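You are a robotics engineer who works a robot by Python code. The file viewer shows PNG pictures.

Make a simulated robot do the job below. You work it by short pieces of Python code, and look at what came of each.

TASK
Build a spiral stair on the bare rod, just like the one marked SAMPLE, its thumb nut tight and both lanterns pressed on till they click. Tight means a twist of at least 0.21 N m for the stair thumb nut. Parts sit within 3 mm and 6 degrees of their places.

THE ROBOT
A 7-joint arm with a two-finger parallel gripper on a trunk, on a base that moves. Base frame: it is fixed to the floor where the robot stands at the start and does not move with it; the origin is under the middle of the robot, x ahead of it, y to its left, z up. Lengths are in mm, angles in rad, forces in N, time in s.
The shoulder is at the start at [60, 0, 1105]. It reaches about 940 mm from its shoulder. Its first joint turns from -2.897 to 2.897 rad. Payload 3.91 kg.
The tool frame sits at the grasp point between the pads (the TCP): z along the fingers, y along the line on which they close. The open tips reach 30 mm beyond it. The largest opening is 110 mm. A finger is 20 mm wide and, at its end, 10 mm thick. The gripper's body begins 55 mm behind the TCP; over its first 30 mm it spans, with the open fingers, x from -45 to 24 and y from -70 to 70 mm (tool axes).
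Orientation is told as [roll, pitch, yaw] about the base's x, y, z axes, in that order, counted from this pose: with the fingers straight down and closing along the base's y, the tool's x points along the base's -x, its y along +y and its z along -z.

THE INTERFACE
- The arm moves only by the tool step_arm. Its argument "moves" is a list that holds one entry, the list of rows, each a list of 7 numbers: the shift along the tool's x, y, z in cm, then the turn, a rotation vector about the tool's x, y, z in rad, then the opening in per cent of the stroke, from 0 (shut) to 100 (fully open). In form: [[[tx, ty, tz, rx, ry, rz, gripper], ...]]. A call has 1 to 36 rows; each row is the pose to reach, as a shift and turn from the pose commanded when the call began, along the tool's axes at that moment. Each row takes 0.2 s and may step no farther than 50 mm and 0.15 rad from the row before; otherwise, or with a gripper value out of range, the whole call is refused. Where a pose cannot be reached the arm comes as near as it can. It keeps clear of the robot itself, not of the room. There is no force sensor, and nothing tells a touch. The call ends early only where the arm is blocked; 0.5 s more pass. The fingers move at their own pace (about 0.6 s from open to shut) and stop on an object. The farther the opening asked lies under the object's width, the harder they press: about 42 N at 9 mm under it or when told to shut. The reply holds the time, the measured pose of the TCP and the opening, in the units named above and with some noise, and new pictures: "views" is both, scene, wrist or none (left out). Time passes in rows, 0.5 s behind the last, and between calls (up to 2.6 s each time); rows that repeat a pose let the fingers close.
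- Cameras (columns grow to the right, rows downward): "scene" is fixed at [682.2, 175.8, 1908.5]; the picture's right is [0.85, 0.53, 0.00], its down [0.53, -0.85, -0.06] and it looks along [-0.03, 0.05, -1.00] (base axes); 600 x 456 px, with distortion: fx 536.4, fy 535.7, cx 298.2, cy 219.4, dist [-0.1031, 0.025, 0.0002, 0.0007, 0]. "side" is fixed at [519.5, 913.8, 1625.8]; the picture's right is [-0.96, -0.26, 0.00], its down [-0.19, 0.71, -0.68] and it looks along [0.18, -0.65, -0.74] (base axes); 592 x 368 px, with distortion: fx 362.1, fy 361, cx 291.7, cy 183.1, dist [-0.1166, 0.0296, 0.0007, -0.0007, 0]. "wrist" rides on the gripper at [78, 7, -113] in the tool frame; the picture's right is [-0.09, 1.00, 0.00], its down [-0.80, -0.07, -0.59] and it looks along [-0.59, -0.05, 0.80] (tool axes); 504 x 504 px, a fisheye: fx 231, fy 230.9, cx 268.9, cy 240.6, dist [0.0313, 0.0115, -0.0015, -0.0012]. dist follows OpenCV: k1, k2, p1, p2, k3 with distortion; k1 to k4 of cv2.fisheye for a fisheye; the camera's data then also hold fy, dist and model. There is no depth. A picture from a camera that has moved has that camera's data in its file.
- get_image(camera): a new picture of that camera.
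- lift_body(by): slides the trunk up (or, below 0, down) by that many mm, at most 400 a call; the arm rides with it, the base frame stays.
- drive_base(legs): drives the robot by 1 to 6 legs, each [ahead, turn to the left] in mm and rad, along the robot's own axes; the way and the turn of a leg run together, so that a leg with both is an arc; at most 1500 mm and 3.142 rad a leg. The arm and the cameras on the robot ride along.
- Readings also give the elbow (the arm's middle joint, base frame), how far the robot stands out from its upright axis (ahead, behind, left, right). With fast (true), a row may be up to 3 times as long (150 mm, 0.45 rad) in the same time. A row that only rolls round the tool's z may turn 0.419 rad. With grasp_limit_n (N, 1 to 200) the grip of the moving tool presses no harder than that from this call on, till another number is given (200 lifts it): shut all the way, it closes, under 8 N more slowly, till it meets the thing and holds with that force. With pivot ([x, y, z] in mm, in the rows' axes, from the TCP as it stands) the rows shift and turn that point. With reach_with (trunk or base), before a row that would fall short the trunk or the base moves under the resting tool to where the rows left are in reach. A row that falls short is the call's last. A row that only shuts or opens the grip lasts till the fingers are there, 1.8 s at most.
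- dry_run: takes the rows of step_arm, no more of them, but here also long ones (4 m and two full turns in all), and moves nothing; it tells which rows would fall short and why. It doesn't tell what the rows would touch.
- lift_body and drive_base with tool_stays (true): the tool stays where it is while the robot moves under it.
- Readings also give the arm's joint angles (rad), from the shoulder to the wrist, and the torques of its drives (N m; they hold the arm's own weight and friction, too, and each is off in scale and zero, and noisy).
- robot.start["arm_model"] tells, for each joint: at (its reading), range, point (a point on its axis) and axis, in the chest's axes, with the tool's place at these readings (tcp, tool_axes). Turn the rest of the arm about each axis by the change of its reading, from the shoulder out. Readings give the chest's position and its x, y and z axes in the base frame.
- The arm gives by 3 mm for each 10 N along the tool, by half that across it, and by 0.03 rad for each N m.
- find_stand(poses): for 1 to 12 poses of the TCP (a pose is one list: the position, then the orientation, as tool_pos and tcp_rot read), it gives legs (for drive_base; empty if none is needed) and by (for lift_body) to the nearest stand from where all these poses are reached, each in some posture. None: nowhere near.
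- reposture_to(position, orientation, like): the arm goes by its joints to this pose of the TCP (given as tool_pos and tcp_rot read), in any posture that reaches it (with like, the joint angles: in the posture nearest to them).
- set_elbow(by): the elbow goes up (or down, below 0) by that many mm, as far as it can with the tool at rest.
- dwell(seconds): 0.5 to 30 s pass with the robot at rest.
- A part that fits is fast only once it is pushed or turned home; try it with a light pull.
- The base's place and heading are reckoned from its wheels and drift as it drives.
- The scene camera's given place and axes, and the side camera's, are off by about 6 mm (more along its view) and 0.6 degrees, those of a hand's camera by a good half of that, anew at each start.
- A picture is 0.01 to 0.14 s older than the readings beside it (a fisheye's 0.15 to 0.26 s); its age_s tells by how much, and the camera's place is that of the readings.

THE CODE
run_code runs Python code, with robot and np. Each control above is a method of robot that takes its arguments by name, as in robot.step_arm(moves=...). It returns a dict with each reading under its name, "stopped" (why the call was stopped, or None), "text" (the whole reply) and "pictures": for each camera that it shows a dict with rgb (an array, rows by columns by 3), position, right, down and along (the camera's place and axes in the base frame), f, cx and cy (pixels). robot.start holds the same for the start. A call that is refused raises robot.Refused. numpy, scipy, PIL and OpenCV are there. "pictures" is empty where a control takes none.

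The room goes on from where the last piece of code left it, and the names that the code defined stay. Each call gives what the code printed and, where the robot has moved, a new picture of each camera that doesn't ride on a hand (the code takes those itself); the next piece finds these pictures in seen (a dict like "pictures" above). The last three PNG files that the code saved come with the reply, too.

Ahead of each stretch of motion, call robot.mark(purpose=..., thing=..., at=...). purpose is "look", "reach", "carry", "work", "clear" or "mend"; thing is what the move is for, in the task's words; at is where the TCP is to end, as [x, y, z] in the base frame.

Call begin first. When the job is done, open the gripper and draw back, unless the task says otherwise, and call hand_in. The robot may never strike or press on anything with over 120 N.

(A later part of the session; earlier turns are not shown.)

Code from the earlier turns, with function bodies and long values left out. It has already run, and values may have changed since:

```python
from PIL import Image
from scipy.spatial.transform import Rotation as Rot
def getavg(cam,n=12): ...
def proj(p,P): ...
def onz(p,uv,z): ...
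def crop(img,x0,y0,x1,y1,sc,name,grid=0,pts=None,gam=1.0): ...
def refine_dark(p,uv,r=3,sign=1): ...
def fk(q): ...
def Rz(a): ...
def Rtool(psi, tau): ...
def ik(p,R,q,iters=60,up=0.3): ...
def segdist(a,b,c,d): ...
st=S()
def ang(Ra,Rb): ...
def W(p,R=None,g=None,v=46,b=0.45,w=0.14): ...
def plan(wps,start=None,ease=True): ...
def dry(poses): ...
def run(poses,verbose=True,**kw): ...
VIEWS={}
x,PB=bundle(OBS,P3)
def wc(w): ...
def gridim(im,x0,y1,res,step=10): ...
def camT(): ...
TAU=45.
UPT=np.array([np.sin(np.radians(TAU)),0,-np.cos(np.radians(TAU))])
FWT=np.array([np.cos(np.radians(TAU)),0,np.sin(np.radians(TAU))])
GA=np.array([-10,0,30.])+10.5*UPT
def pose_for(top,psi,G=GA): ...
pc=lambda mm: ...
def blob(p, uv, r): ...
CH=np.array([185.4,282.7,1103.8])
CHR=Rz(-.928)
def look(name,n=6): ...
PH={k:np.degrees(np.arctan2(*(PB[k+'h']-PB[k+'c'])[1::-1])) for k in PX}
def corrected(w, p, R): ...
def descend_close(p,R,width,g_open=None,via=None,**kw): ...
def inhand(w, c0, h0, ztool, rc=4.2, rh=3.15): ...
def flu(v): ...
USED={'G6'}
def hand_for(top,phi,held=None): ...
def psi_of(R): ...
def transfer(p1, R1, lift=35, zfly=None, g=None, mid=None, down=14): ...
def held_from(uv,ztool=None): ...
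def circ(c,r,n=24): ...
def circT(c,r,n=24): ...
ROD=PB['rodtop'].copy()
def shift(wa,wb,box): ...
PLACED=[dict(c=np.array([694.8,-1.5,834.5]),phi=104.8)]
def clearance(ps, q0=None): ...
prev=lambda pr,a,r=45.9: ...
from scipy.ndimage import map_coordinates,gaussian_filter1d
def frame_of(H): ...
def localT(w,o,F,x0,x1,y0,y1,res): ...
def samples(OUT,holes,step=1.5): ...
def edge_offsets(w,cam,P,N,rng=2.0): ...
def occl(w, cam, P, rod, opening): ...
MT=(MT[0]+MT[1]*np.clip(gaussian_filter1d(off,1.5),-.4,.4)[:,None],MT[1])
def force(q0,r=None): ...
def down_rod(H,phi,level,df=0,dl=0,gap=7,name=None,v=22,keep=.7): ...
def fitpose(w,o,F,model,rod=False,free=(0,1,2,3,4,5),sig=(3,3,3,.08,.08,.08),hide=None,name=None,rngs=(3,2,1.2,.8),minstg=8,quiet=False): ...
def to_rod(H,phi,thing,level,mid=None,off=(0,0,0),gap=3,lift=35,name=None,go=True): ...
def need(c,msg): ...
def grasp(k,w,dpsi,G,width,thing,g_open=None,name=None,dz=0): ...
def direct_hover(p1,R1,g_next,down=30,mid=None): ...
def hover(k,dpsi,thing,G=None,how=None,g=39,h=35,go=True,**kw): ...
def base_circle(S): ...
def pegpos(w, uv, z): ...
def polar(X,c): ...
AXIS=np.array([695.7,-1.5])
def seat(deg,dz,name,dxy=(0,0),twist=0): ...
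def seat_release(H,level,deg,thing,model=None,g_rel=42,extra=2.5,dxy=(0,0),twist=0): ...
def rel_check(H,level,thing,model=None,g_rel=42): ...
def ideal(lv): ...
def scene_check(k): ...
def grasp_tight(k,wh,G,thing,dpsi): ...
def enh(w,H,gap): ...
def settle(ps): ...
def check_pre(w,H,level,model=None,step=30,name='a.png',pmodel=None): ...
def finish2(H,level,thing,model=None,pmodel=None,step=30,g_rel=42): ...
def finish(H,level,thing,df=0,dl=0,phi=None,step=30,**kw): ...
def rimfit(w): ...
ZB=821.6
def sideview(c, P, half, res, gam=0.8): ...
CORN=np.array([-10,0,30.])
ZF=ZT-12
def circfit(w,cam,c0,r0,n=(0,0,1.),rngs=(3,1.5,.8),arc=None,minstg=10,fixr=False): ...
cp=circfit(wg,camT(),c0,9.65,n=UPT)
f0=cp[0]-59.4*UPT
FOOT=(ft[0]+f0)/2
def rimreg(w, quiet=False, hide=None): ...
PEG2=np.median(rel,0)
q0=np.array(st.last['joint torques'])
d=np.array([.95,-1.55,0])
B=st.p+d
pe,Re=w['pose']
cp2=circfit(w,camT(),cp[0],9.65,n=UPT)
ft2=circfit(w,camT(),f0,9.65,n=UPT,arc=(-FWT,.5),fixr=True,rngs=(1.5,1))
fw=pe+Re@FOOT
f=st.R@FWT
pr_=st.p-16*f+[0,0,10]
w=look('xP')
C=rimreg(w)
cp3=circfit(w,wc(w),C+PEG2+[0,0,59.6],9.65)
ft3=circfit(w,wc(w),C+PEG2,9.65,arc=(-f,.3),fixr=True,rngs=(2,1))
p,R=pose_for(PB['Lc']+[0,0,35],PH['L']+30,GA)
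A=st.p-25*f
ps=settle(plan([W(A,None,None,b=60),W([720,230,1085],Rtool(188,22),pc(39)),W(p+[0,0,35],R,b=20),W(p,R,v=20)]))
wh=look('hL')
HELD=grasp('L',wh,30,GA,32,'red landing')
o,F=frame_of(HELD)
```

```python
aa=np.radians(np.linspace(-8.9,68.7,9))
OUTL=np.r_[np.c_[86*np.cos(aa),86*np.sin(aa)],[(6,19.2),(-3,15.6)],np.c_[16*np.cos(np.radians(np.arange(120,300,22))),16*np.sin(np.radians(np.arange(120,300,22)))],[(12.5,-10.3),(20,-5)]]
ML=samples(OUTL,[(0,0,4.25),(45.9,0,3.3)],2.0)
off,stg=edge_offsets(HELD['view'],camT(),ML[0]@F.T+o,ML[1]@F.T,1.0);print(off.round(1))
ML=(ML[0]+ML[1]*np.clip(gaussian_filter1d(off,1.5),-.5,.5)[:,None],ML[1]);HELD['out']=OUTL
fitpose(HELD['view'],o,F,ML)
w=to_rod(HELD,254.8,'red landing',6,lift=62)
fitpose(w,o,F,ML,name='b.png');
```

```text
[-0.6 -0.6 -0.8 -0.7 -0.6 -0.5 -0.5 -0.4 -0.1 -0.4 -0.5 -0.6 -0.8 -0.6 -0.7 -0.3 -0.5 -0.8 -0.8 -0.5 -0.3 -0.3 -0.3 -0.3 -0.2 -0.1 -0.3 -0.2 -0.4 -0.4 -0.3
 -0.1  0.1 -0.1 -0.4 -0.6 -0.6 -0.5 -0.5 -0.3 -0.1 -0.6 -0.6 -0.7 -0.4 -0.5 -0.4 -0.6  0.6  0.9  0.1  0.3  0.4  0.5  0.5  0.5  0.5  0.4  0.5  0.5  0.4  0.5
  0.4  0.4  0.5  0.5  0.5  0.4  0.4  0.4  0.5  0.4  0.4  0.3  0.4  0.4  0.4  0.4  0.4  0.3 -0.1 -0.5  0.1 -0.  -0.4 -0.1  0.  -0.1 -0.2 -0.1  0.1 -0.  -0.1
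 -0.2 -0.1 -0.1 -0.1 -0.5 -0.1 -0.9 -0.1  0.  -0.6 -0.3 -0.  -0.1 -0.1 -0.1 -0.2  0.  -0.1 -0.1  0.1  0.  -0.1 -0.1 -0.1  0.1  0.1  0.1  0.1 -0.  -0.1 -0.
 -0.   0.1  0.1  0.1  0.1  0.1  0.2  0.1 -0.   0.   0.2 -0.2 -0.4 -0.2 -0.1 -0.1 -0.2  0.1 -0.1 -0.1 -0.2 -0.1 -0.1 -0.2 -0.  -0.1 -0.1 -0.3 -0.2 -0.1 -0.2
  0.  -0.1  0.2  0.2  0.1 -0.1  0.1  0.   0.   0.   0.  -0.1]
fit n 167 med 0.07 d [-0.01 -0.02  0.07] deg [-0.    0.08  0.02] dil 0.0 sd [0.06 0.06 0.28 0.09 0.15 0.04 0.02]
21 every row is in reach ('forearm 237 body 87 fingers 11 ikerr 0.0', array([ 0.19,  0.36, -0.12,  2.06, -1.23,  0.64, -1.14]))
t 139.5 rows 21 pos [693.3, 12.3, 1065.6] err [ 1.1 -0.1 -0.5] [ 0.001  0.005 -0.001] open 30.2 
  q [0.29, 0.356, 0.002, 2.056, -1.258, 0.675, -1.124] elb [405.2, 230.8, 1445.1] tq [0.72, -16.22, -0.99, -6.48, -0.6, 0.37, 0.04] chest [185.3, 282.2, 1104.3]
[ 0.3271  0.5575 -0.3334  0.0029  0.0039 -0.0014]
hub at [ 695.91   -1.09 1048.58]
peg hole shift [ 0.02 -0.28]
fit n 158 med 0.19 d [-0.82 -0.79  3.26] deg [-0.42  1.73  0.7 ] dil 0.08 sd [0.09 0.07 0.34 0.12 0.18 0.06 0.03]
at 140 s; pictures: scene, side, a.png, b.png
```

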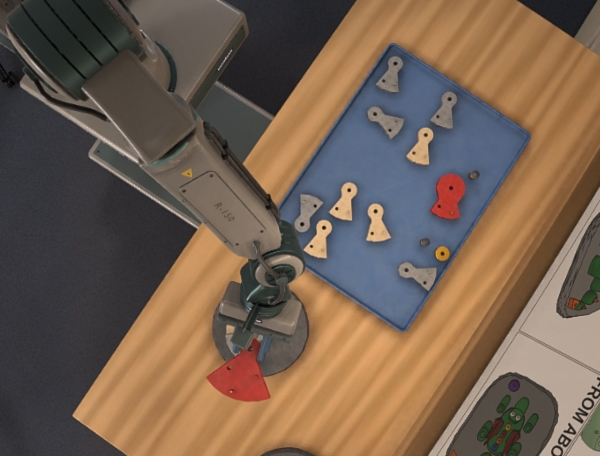

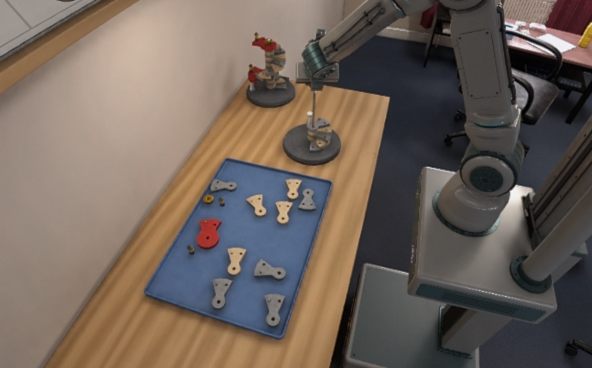

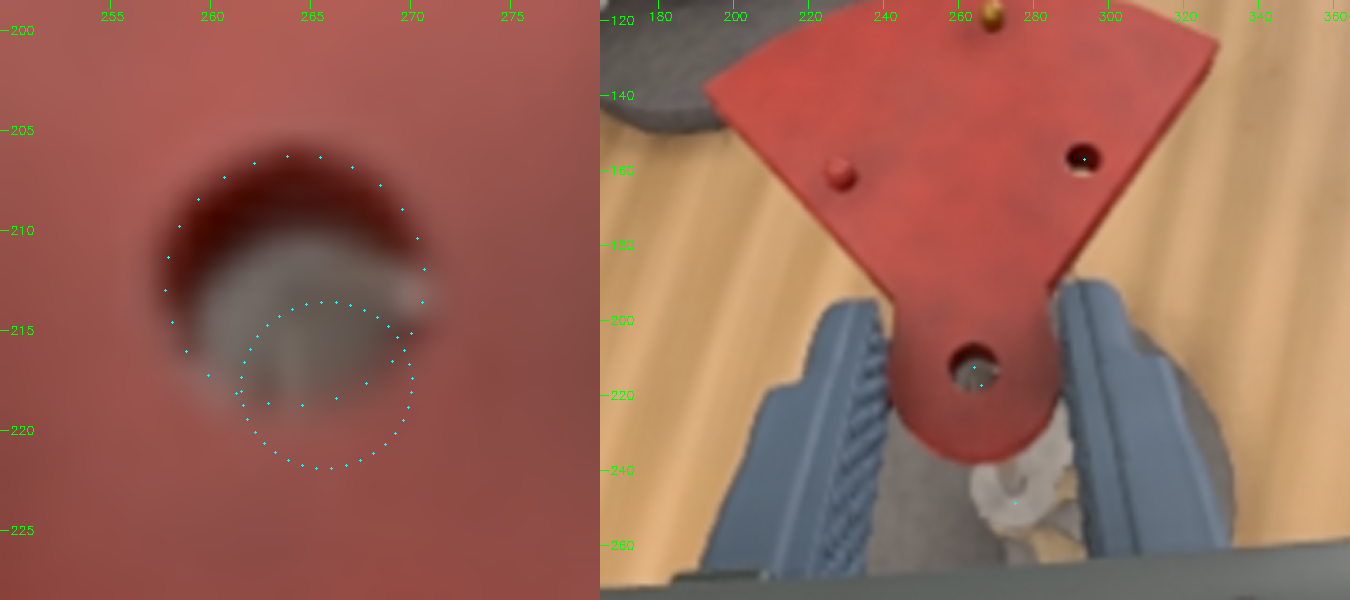

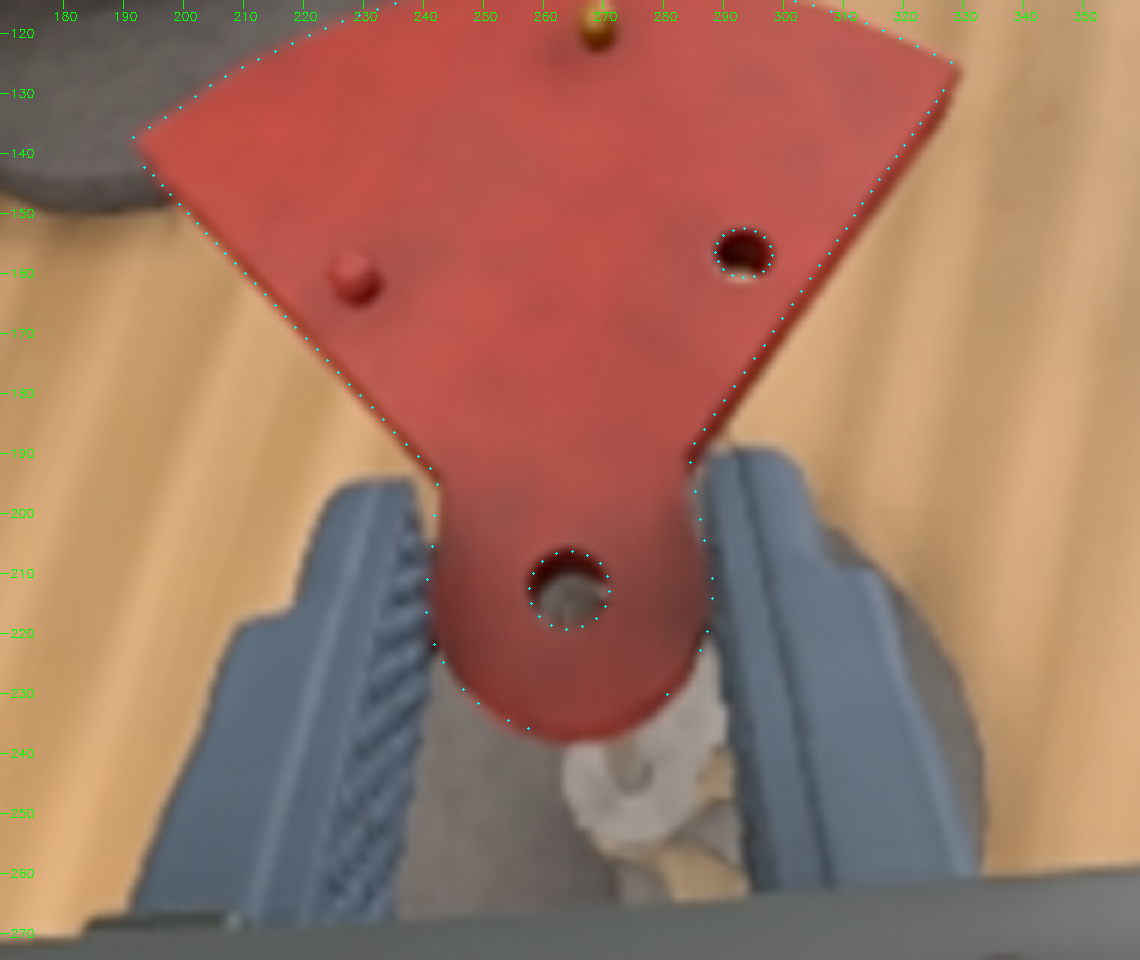

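```python
w['f32']=getavg('wrist',24)['f32'];w.pop('spl',None)
def enh(w,H,gap,lo=None):
    u,v=H['uv'][0].round().astype(int);I=w['f32'][v-9:v+11,u-9:u+11]
    if lo is None: lo,hi=np.percentile(I,1),np.percentile(I,99)
    else: m=np.median(w['f32'][v+1:v+5,u-2:u+4].reshape(-1,3),0);lo,hi=m-22,m+22
    J=np.zeros_like(w['f32']);J[v-9:v+11,u-9:u+11]=(I-lo)/(hi-lo)*255
    return crop(J,u-9,v-9,u+11,v+11,24,None,5,np.r_[proj(camT(),circT(H['c'],4.3)),proj(camT(),circT(H['c']-(12+gap)*UPT,3.1,36))],gam=.8)
Image.fromarray(enh(w,HELD,2.5,lo=1)).save('a.png')
def hub_below(w,H,level):
    c=wc(w);pe,Re=w['pose'];f=Re@FWT;f[2]=0
    r=circfit(w,c,[*AXIS,ZB+12*level],15.9,arc=(-f,-.35),fixr=True,rngs=(3,2,1.5),minstg=6)
    d=r[0]-(pe+Re@H['c']);return 'fwd %.2f left %.2f'%(d@f,d@np.array([-f[1],f[0],0])),r[2:]
def Hof(k,dp):
    g=VIEWS['g'+k];return held_from(inhand(g,GA,GA+45.9*(np.cos(np.radians(dp))*FWT+np.sin(np.radians(dp))*np.array([0,1,0])),UPT@GA)[2])
print('G2 (tip +0.5, 0)',hub_below(VIEWS['rG2'],Hof('G2',30),2))
print('T2 (tip -0.1,-0.45)',hub_below(VIEWS['rT2'],Hof('T2',25),3))
print('G5 (tip -0.9,-0.5)',hub_below(VIEWS['rG5'],Hof('G5',0),4))
print('L',hub_below(w,HELD,5));print(w['devs'].round(4))
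```

```text
G2 (tip +0.5, 0) ('fwd -0.07 left 0.02', (28, 0.15))
T2 (tip -0.1,-0.45) ('fwd 1.07 left -0.12', (26, 0.13))
G5 (tip -0.9,-0.5) ('fwd -1.08 left -1.43', (27, 0.22))
L ('fwd 1.23 left -1.93', (26, 0.23))
[[-0.0053  0.6599  0.1901  0.003   0.0045 -0.0014]
 [ 1.0621 -0.0765 -0.5213  0.0012  0.0047 -0.0015]
 [-0.0754  1.089  -0.6689  0.0044  0.0024 -0.0012]
 [ 0.      0.      0.      0.      0.      0.    ]]
at 140 s; pictures: a.png
```

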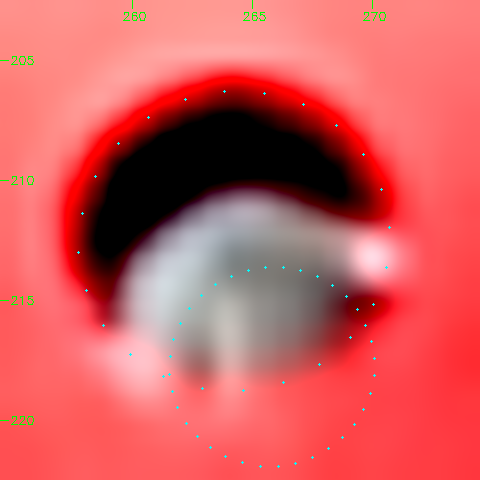

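```python
w=down_rod(HELD,254.8,6,df=1.0,dl=-1.1,keep=.5)
print('holes',blob(w,HELD['uv'][1],4.2)[0]-HELD['uv'][1],shift(HELD['view'],w,(222,152,237,169)))
r=check_pre(w,HELD,6,model=ML)
```

```text
13 ('forearm 161 body 32 fingers 10 ikerr 0.0', array([ 0.26,  0.68, -0.04,  2.1 , -1.74,  0.62, -0.51]))
t 142.3 rows 13 pos [690.7, 12.4, 918.5] err [-1.1  0.6  1.6] [0.003 0.002 0.   ] open 30.2 
  q [0.255, 0.681, -0.044, 2.096, -1.731, 0.621, -0.52] elb [506.8, 207.9, 1378.9] tq [0.56, -19.03, -1.45, -3.79, -0.33, 1.09, 0.09] chest [185.5, 283.0, 1104.7]
[-0.4159  0.0186  1.133   0.0029  0.0026 -0.0011]
hub at [694.98  -2.1  900.56] hole at [682.88 -46.49 900.49]
holes [-0.23771922  0.05661774] (array([ 0.38, -0.03]), 0.93)
held 6dof: fit n 136 med 0.11 d [0.42 0.25 0.79] deg [-1.32  2.21  0.07] dil -0.07 sd [0.09 0.07 0.32 0.11 0.16 0.05 0.03]
held flat: fit n 114 med 0.14 d [-0.97 -0.46  0.  ] deg [ 0.    0.   -0.05] dil -0.84 sd [0.05 0.06 0.06 0.03]
held phi 254.7 ideal 254.6 hub [694.88  -1.58 900.56]
prev: fit n 50 med 0.12 d [ 0.01  0.07 -0.96] deg [ 0.    0.   -0.27] dil -0.09 sd [0.08 0.12 0.22 0.16 0.04]
{'c': array([694.92329911,  -1.63555919, 880.64190536]), 'phi': np.float64(224.71638861713063)}
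mismatch in tread axes [  0.08   0.12 -19.85]
at 142 s; pictures: scene, side, a.png
```

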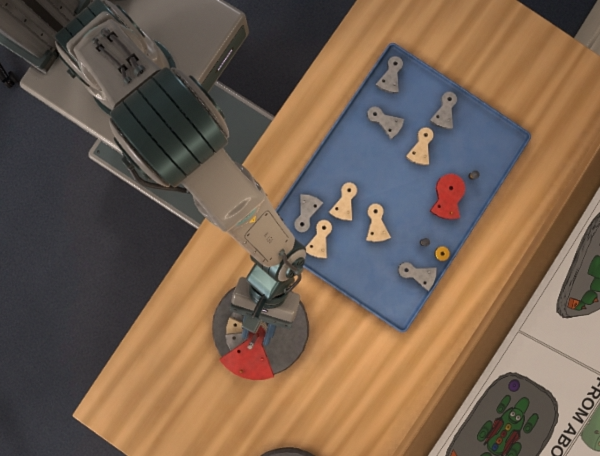

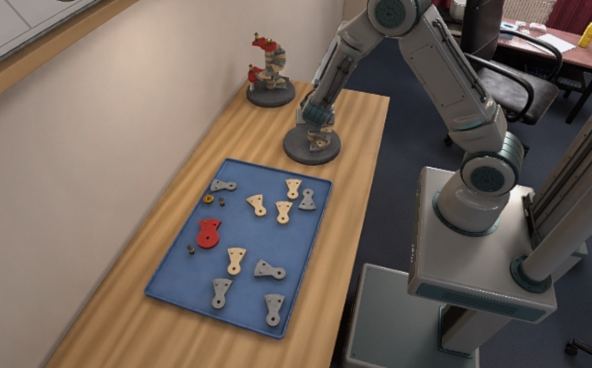

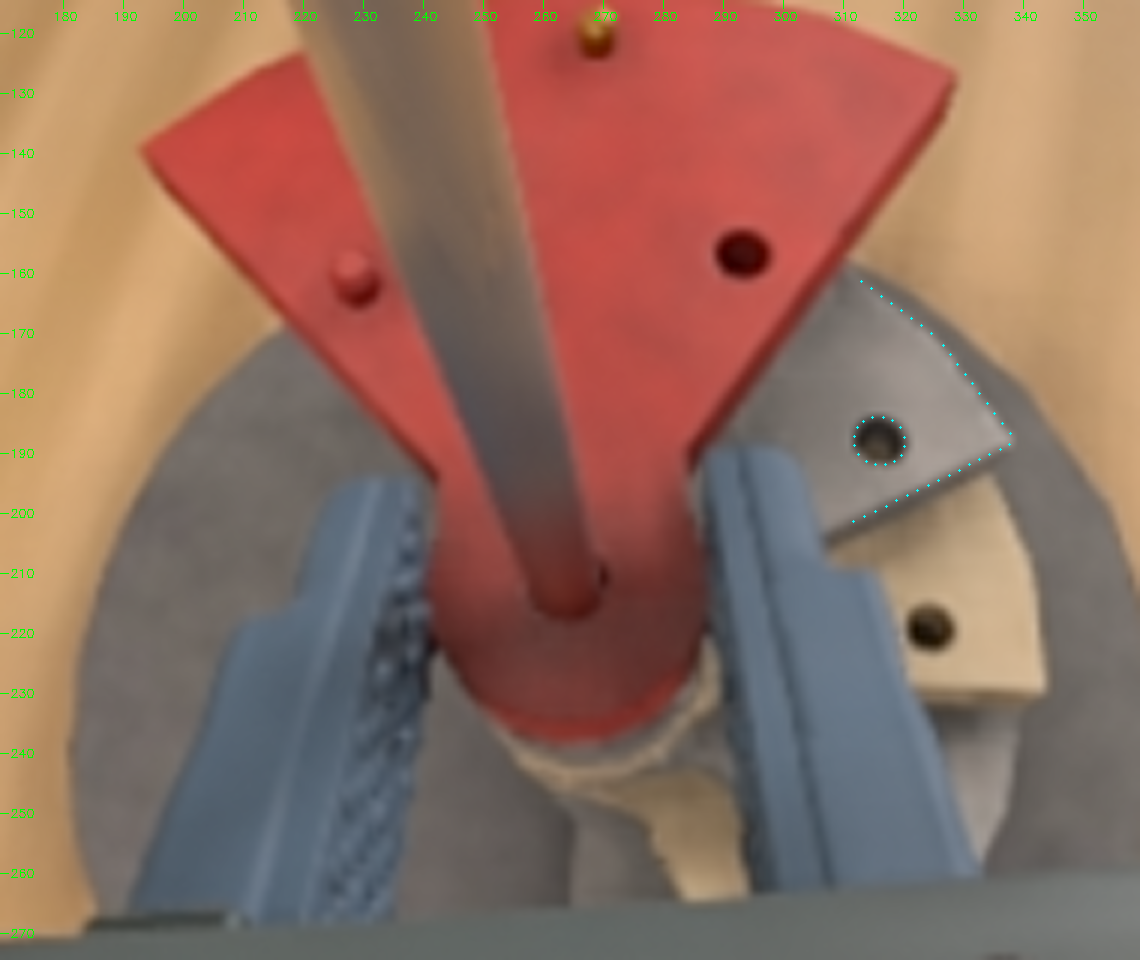

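```python
def seat_release(H,level,deg,thing,model=None,g_rel=42,extra=2.5,dxy=(0,0),twist=0,tol=1.8):
    w=VIEWS['d'+H['k']];pe,Re=w['pose'];zt=ZB+12*level
    dz=zt-(st.p+st.R@H['c'])[2]-extra
    ws=seat(deg,dz,'s'+H['k'],dxy,twist)
    pe,Re=ws['pose'];z=(pe+Re@H['c'])[2]
    o,F=frame_of(H);model=model or MT
    a=fitpose(w,o,F,model,rod=True,quiet=True);b=fitpose(ws,o,F,model,rod=True,quiet=True);dr=np.degrees(Rot.from_matrix(a[1].T@b[1]).as_rotvec())
    print('top z',round(z,2),'nominal',zt,'turn in grip',dr.round(2))
    if z-zt>1.6 or np.abs(dr[:2]).max()>tol: 
        crop(ws['f32'],170,105,360,275,6,'a.png',10,H['uv'],gam=.8);print('NOT SEATED?');return False
    return rel_check(H,level,thing,model,g_rel)
ok=seat_release(HELD,6,0,'red landing',model=ML,g_rel=40,tol=2.5)
```

```text
t 143.5 rows 5 pos [691.4, 11.4, 911.0] err [-0.4 -0.4  2.6] [-0.005 -0.001 -0.001] open 30.2 
  q [0.251, 0.702, -0.045, 2.094, -1.763, 0.632, -0.48] elb [511.0, 208.5, 1373.0] tq [0.12, -17.11, -0.75, -3.15, -0.2, 0.27, 0.0] chest [185.1, 283.1, 1104.7]
[ 0.0323 -0.6619  2.0744 -0.0063 -0.001  -0.0014]
force [-1.  -0.3  4.7]
top z 892.86 nominal 893.6 turn in grip [ 1.23 -2.19 -0.02]
t 145.3 rows 6 pos [691.6, 11.9, 923.7] err [-0.2  0.1  1.3] [ 0.003  0.004 -0.002] open 40.8 
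  q [0.253, 0.668, -0.047, 2.094, -1.714, 0.62, -0.541] elb [500.5, 208.4, 1377.3] tq [0.14, -19.25, -0.63, -4.26, -0.23, 0.77, 0.06] chest [185.4, 282.9, 1104.7]
fit n 130 med 0.13 d [ 0.44 -0.15  0.97] deg [ 1.7   1.31 -0.11] dil -0.05 sd [0.11 0.08 0.41 0.16 0.21 0.07 0.04]
placed {'c': array([695.4455275 ,  -1.88199835, 894.56717308]), 'phi': np.float64(254.70517936150125)}
fit n 119 med 0.15 d [0.42 0.04 0.  ] deg [ 0.   0.  -0.4] dil -0.06 sd [0.04 0.06 0.06 0.02]
placed {'c': array([695.62870518,  -1.91387162, 893.6       ]), 'phi': np.float64(254.40097575330364)}
  level 5 (np.float64(45.93), np.float64(224.3)) ideal 224.6
  level 4 (np.float64(45.68), np.float64(204.44)) ideal 194.6
at 145 s; pictures: scene, side, b.png
```

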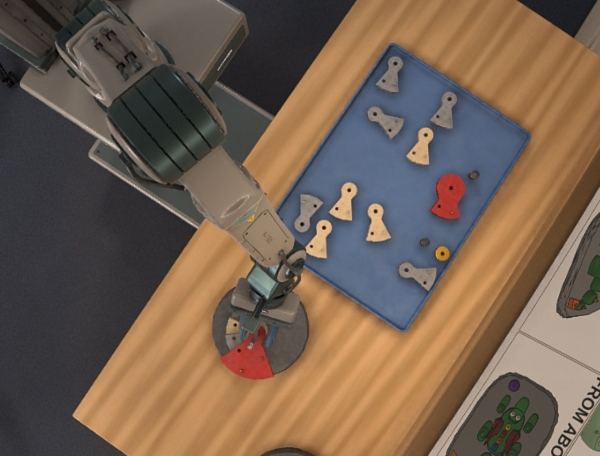

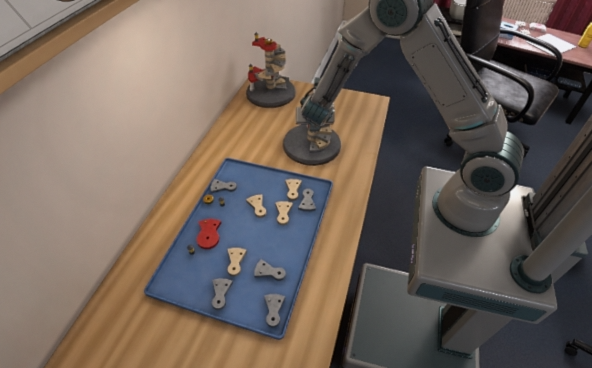

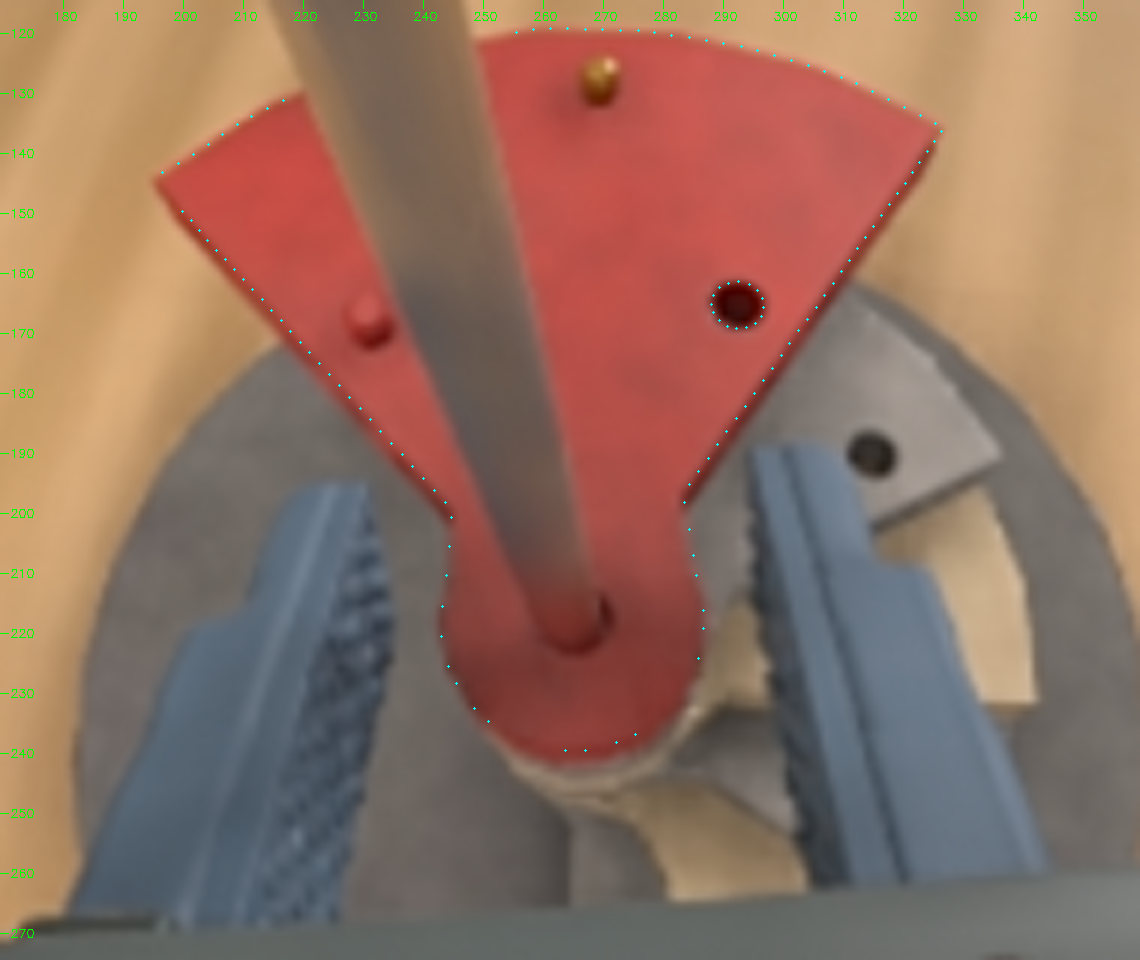

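```python
PLACED[-1]=dict(c=np.array([*AXIS,ZB+72]),phi=254.5)
AXIS=np.array([695.5,-1.6]);ROD[:2]=AXIS
def set_tau(t):
    global TAU,UPT,FWT,GA
    TAU=float(t);r=np.radians(t);UPT=np.array([np.sin(r),0,-np.cos(r)]);FWT=np.array([np.cos(r),0,np.sin(r)]);GA=CORN+10.5*UPT+(45-t)/7.5*FWT
def pose_for(top,psi,G=None):
    G=GA if G is None else G;R=Rtool(psi,TAU); return np.array(top,float)-R@G,R
for t in(45,37,32):
    set_tau(t)
    for psi in(120,135,150,165,180,195):
        row=[]
        for z in(1075,905):
            p,R=pose_for([*AXIS,z],psi);q,ep,er=ik(CHR.T@(p-CH),CHR.T@R,[.5,.9,0,1.1,0,1.7,0],up=1.);P=fk(q)[2]@CHR.T+CH
            row.append((round(q[5],2),round(ep,1),round(er,2),round(segdist(P[4],P[5],np.array([*AXIS,820]),ROD))))
        print(t,psi,[tuple(float(a) for a in r) for r in row])
set_tau(45)
```

```text
45 120 [(2.01, 1.3, 0.01, 244.0), (1.73, 0.0, 0.0, 124.0)]
45 135 [(2.01, 22.4, 0.11, 236.0), (1.82, 0.0, 0.0, 112.0)]
45 150 [(2.01, 29.0, 0.14, 234.0), (1.84, 0.0, 0.0, 108.0)]
45 165 [(2.01, 17.3, 0.08, 238.0), (1.8, 0.0, 0.0, 115.0)]
45 180 [(1.98, 0.0, 0.0, 247.0), (1.7, 0.0, 0.0, 129.0)]
45 195 [(1.83, 0.0, 0.0, 255.0), (1.57, 0.0, 0.0, 143.0)]
37 120 [(1.86, 0.0, 0.0, 257.0), (1.55, 0.0, 0.0, 128.0)]
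37 135 [(1.93, 0.0, 0.0, 253.0), (1.62, 0.0, 0.0, 121.0)]
37 150 [(1.95, 0.0, 0.0, 252.0), (1.63, 0.0, 0.0, 119.0)]
37 165 [(1.91, 0.0, 0.0, 254.0), (1.6, 0.0, 0.0, 123.0)]
37 180 [(1.83, 0.0, 0.0, 258.0), (1.53, 0.0, 0.0, 130.0)]
37 195 [(1.71, 0.0, 0.0, 261.0), (1.42, 0.0, 0.0, 138.0)]
32 120 [(1.76, 0.0, 0.0, 262.0), (1.44, 0.0, 0.0, 126.0)]
32 135 [(1.82, 0.0, 0.0, 260.0), (1.49, 0.0, 0.0, 123.0)]
32 150 [(1.83, 0.0, 0.0, 259.0), (1.51, 0.0, 0.0, 121.0)]
32 165 [(1.8, 0.0, 0.0, 260.0), (1.48, 0.0, 0.0, 124.0)]
32 180 [(1.73, 0.0, 0.0, 262.0), (1.42, 0.0, 0.0, 128.0)]
32 195 [(1.63, 0.0, 0.0, 263.0), (1.32, 0.0, 0.0, 132.0)]
at 145 s; pictures: none, as the robot has not moved
```

```python
def hubseen(w,P):
    c=wc(w);uv=proj(c,P)[0];d=np.linalg.norm(P-c['position']);uv=refine_dark(w,uv,int(4.2*231/d+2.5));uv,e=blob(w,uv,4.2*231/d)
    return onz(c,uv,P[2])[0],e*d/231,uv
def grasp180(k,w,dpsi,thing,G=None):
    G=GA if G is None else G
    c,e,_=hubseen(w,PB[k+'c']);a=PH[k];print('seen',c.round(2),e.round(2))
    pe,Re=w['pose'];oo,FF=fitpose(w,Re.T@(c-pe),Re.T@Rz(a),MT,free=(0,1,5),name='c.png')
    need(np.linalg.norm(c-PB[k+'c'])<2.5 and abs(e.max()-8.5)<.9 and ang(FF,Re.T@Rz(a))<.03,'part not where expected')
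    p,R=pose_for(c,a+dpsi,G); p,R=corrected(w,p,R); p[2]=pose_for(c,a+dpsi,G)[0][2]-0.8
    robot.mark(purpose='reach',thing=thing,at=[float(v) for v in p])
    descend_close(p,R,32);w5=look('g'+k);pe,Re=w5['pose']
    need(abs(st.last['opening']-30.3)<1.5,'opening')
    c2,e,uv=hubseen(w5,c);o=Re.T@(c2-pe);need(np.linalg.norm(c2-c)<3.5,'pose in hand')
    oo,FF=fitpose(w5,o,Re.T@Rz(a),MT,free=(0,1,5),name='b.png',sig=(.1,.1,1,1,1,.05))
    ex=FF[:,0]-UPT*(UPT@FF[:,0]);h=o+45.9*ex/np.linalg.norm(ex)
    H=dict(c=o,h=h,uv=np.array([uv,proj(camT(),h)[0]]),view=w5,k=k);USED.add(k)
    print('held',flu(o).round(2),flu(h).round(2),'moved',(c2-c).round(2),'corner z',round((pe+Re@CORN)[2]-ZF,2));return H
set_tau(35)
scene_check('G4')
wh=hover('G4',195,'grey tread for step 7',back=50,rise=30)
HELD=grasp180('G4',wh,195,'grey tread for step 7')
```

```text
scene G4 [0. 0. 0.] 45.8 0.1
19 every row is in reach ('forearm 188 body 60 fingers 22 ikerr 0.0', array([-0.35,  0.97,  0.06,  1.49,  0.19,  1.26,  0.29]))
t 149.3 rows 19 pos [672.4, 496.3, 871.7] err [ 0.2 -1.1 -0.5] [-0.005  0.    -0.001] open 39.5 
  q [-0.223, 0.99, 0.258, 1.491, 0.028, 1.244, 0.421] elb [575.9, 360.3, 1281.1] tq [0.04, -23.6, 1.6, -4.95, 0.17, 0.67, 0.02] chest [185.4, 283.1, 1104.6]
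seen [662.17 498.23 817.36] [8.13 8.26]
fit n 66 med 0.18 d [ 0.08 -0.06  0.  ] deg [0.   0.   0.33] dil -0.08 sd [0.06 0.06 0.18 0.04]
t 150.9 rows 6 pos [672.4, 498.1, 837.0] err [-0.3  0.1  0.6] [-0.004  0.002 -0.003] open 30.1 
  q [-0.232, 1.063, 0.248, 1.459, 0.019, 1.204, 0.41] elb [586.3, 364.7, 1258.1] tq [0.53, -24.06, 1.43, -4.32, 0.06, 0.49, 0.02] chest [185.4, 283.1, 1104.6]
fit n 61 med 0.23 d [ 0.14 -0.    0.  ] deg [0.   0.   0.02] dil -0.03 sd [0.05 0.04 0.14 0.03]
held [ 10.96  -0.16 -19.14] [-33.39  11.69 -19.14] moved [-0.47 -0.    0.  ] corner z 0.82
at 151 s; pictures: scene, side, c.png, b.png
```

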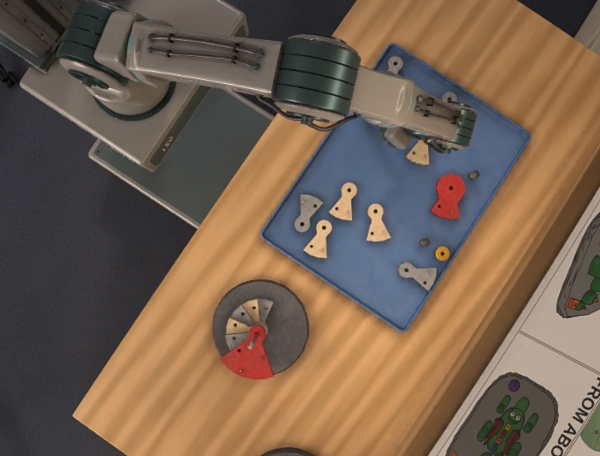

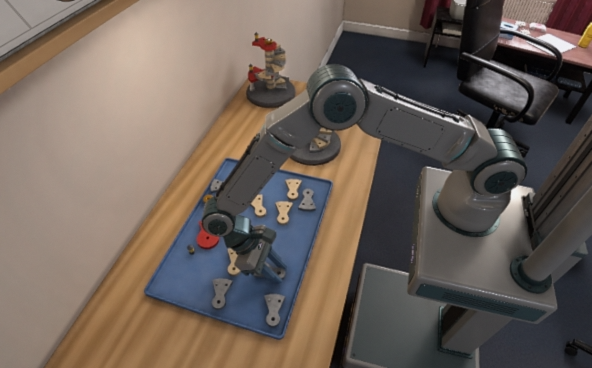

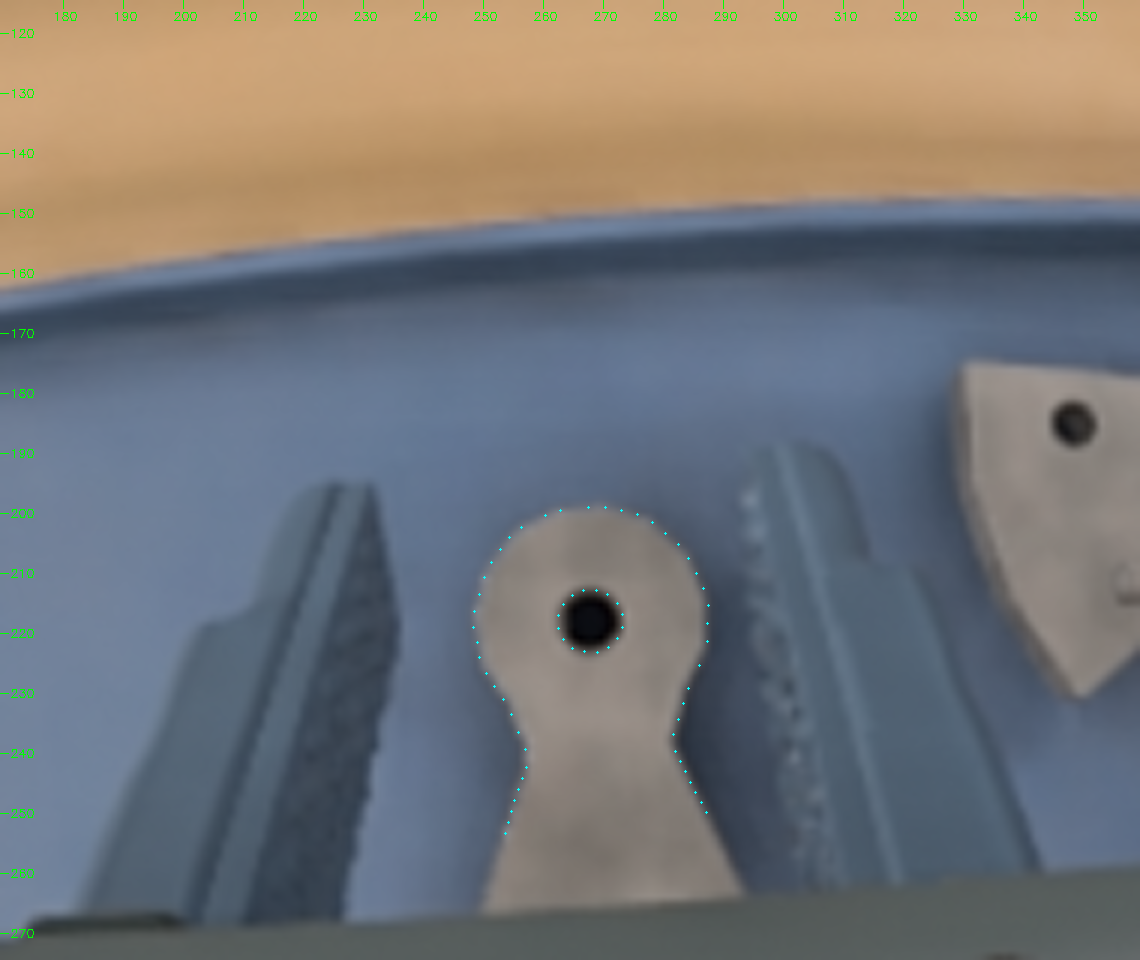

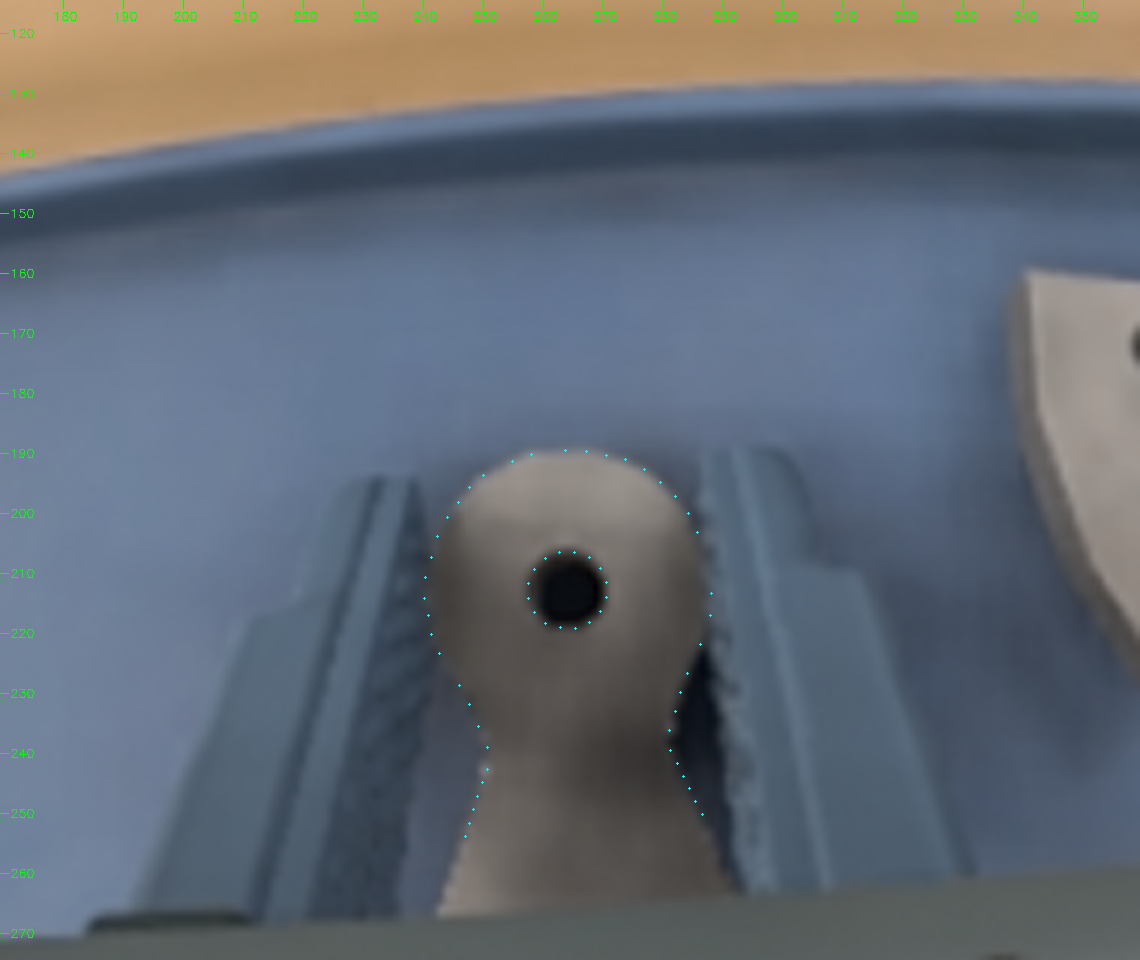

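```python
def to_rod(H,phi,thing,level,mid=None,off=(0,0,0),gap=3,lift=35,name=None,go=True,tmid=None):
    p,R=hand_for(np.array([*AXIS,ROD[2]+12+gap-.3])+off,phi,H)
    ps=settle(transfer(p,R,lift=lift,mid=mid,down=24,tmid=tmid));d=dry(ps);print(len(ps),d,clearance(ps))
    if not go: return ps
    need(d.startswith('every row'),'reach')
    robot.mark(purpose='carry',thing=thing,at=[float(v) for v in hand_for([*AXIS,ZB+12*level],phi,H)[0]])
    run(ps);w=look(name or 'r'+H['k'],12);print(w['devs'][:3].mean(0).round(4))
    pe,Re=w['pose'];hub=pe+Re@H['c'];f=Re@FWT;d=np.array([*AXIS,0])-hub;print('hub at',hub.round(2),'axis by pose: fwd %.2f left %.2f'%(d[:2]@f[:2],d[:2]@[-f[1],f[0]]))
    g=hub[2]-12-ROD[2];u,v=H['uv'][0].round().astype(int)
    b=crop(w['f32'],185,125,345,275,3.2,None,20,np.r_[H['uv'],proj(wc(w),[ROD,[*AXIS,ZB+12*level-12]])],gam=.8)
    Image.fromarray(np.hstack([enh(w,H,g),enh(w,H,g,1),b[:480]])).save('a.png');return w
def transfer(p1,R1,lift=35,zfly=None,g=None,mid=None,down=14,tmid=None):
    a0=psi_of(st.R);a1=psi_of(R1)
    ws=[W(st.p+[0,0,lift],st.R,v=30,b=14)]
    A=st.p+[0,0,lift];B=p1+[0,0,down]
    m=(A+B)/2 if mid is None else np.array(mid,float); m[2]=zfly if zfly else max(A[2],B[2])+10
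    ws+=[W(m,Rtool((a0+a1)/2,TAU if tmid is None else tmid),g),W(B,R1,g,b=10),W(p1,R1,v=20)]
    return plan(ws)
w=to_rod(HELD,314.6,'grey tread for step 7',7)
```

```text
18 every row is in reach ('forearm 232 body 88 fingers 11 ikerr 0.0', array([ 0.53,  0.88, -0.03,  1.03,  0.  ,  1.84, -0.04]))
t 154.6 rows 18 pos [707.1, -8.8, 1069.5] err [ 2.2 -1.5  1.5] [-0.003  0.004 -0.   ] open 30.1 
  q [0.538, 0.887, -0.002, 1.018, -0.019, 1.848, -0.024] elb [514.9, 111.2, 1315.1] tq [-0.1, -26.18, -0.25, -6.6, -0.04, 0.75, 0.1] chest [185.6, 282.7, 1104.4]
[ 1.354  -1.1993  0.3532 -0.0041  0.0037  0.0011]
hub at [ 696.53   -2.58 1049.17] axis by pose: fwd 1.39 left -0.33
at 155 s; pictures: scene, side, a.png
```

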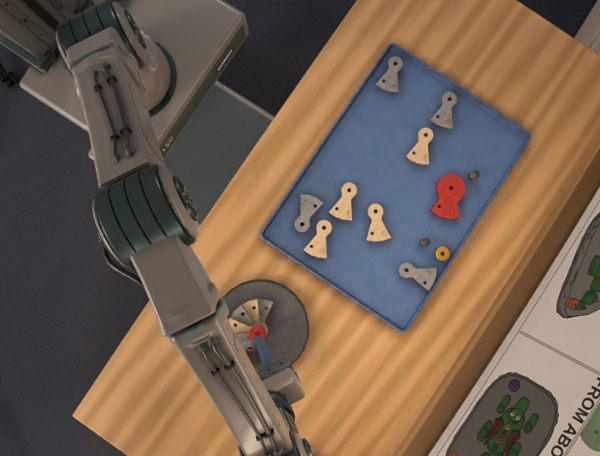

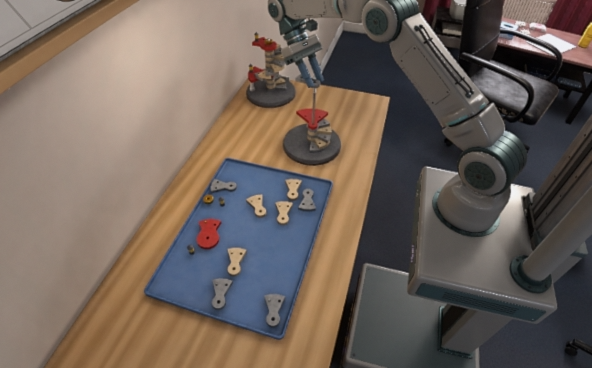

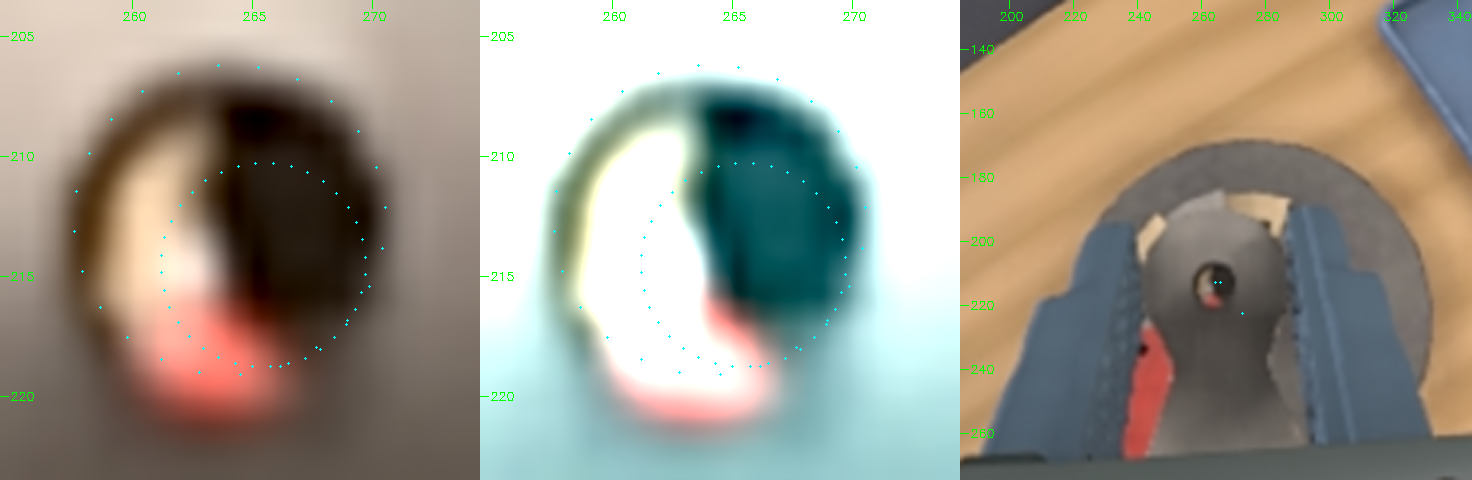

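```python
w=down_rod(HELD,314.6,7,df=1.4,dl=-1.3,keep=.5)
o,F=frame_of(HELD);fitpose(w,o,F,MT,rod=True,free=(0,1,5),name='b.png')
c=wc(w);pe,Re=w['pose'];hub=pe+Re@HELD['c'];C=rimreg(w)
def lower_holes(w,hub,levels):
    c=wc(w);pe,Re=w['pose'];out=[]
    for lv in levels:
        P=prev(dict(c=np.array([*hub[:2],ZB+12*lv]),phi=ideal(lv)),0);uv=proj(c,P)[0];out.append(uv)
        if uv[1]>255 or occl(w,camT(),((P-pe)@Re)[None],(Re.T@(ROD-pe),Re.T@[0,0,1.]),w['rd']['opening']+2.6)[0]: continue
        r_=3.15*231/np.linalg.norm(P-c['position'])
        try:
            u2,e=blob(w,refine_dark(w,uv,5),r_);print('  level',lv,[float(a) for a in polar(onz(c,u2,P[2])[0],hub)],'ideal',round(ideal(lv),1),'size',(e/r_).round(1))
        except Exception: pass
    return np.array(out)
uv=lower_holes(w,hub,range(1,7))
crop(w['f32'],150,105,380,275,5,'a.png',20,uv,gam=.8)
```

```text
12 ('forearm 124 body 22 fingers 9 ikerr 0.0', array([ 0.54,  1.05, -0.01,  1.12, -0.01,  1.59, -0.02]))
t 157.2 rows 12 pos [704.3, -6.1, 932.5] err [-0.3  0.3  1.8] [-0.002  0.004  0.   ] open 30.2 
  q [0.534, 1.045, -0.007, 1.112, -0.012, 1.597, -0.021] elb [542.0, 98.1, 1262.8] tq [0.05, -26.09, -0.05, -6.31, 0.1, 0.66, 0.05] chest [185.4, 282.8, 1104.4]
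[ 0.6215 -0.2228  1.5126 -0.0029  0.0033  0.0009]
hub at [695.68  -0.91 912.77] hole at [727.93 -33.57 912.77]
fit n 39 med 0.29 d [ 0.06 -0.41  0.  ] deg [0.   0.   0.66] dil 0.13 sd [0.1  0.08 0.21 0.04]
rim [ 0.54  0.64 -0.5 ] 119 0.29
  level 1 [45.2, 104.31] ideal 104.6 size [1.9 2.2]
  level 2 [44.94, 134.98] ideal 134.6 size [1.9 2.1]
  level 3 [45.33, 164.83] ideal 164.6 size [1.6 2. ]
  level 5 [45.77, 225.14] ideal 224.6 size [2.  2.1]
at 157 s; pictures: scene, side, b.png, a.png
```

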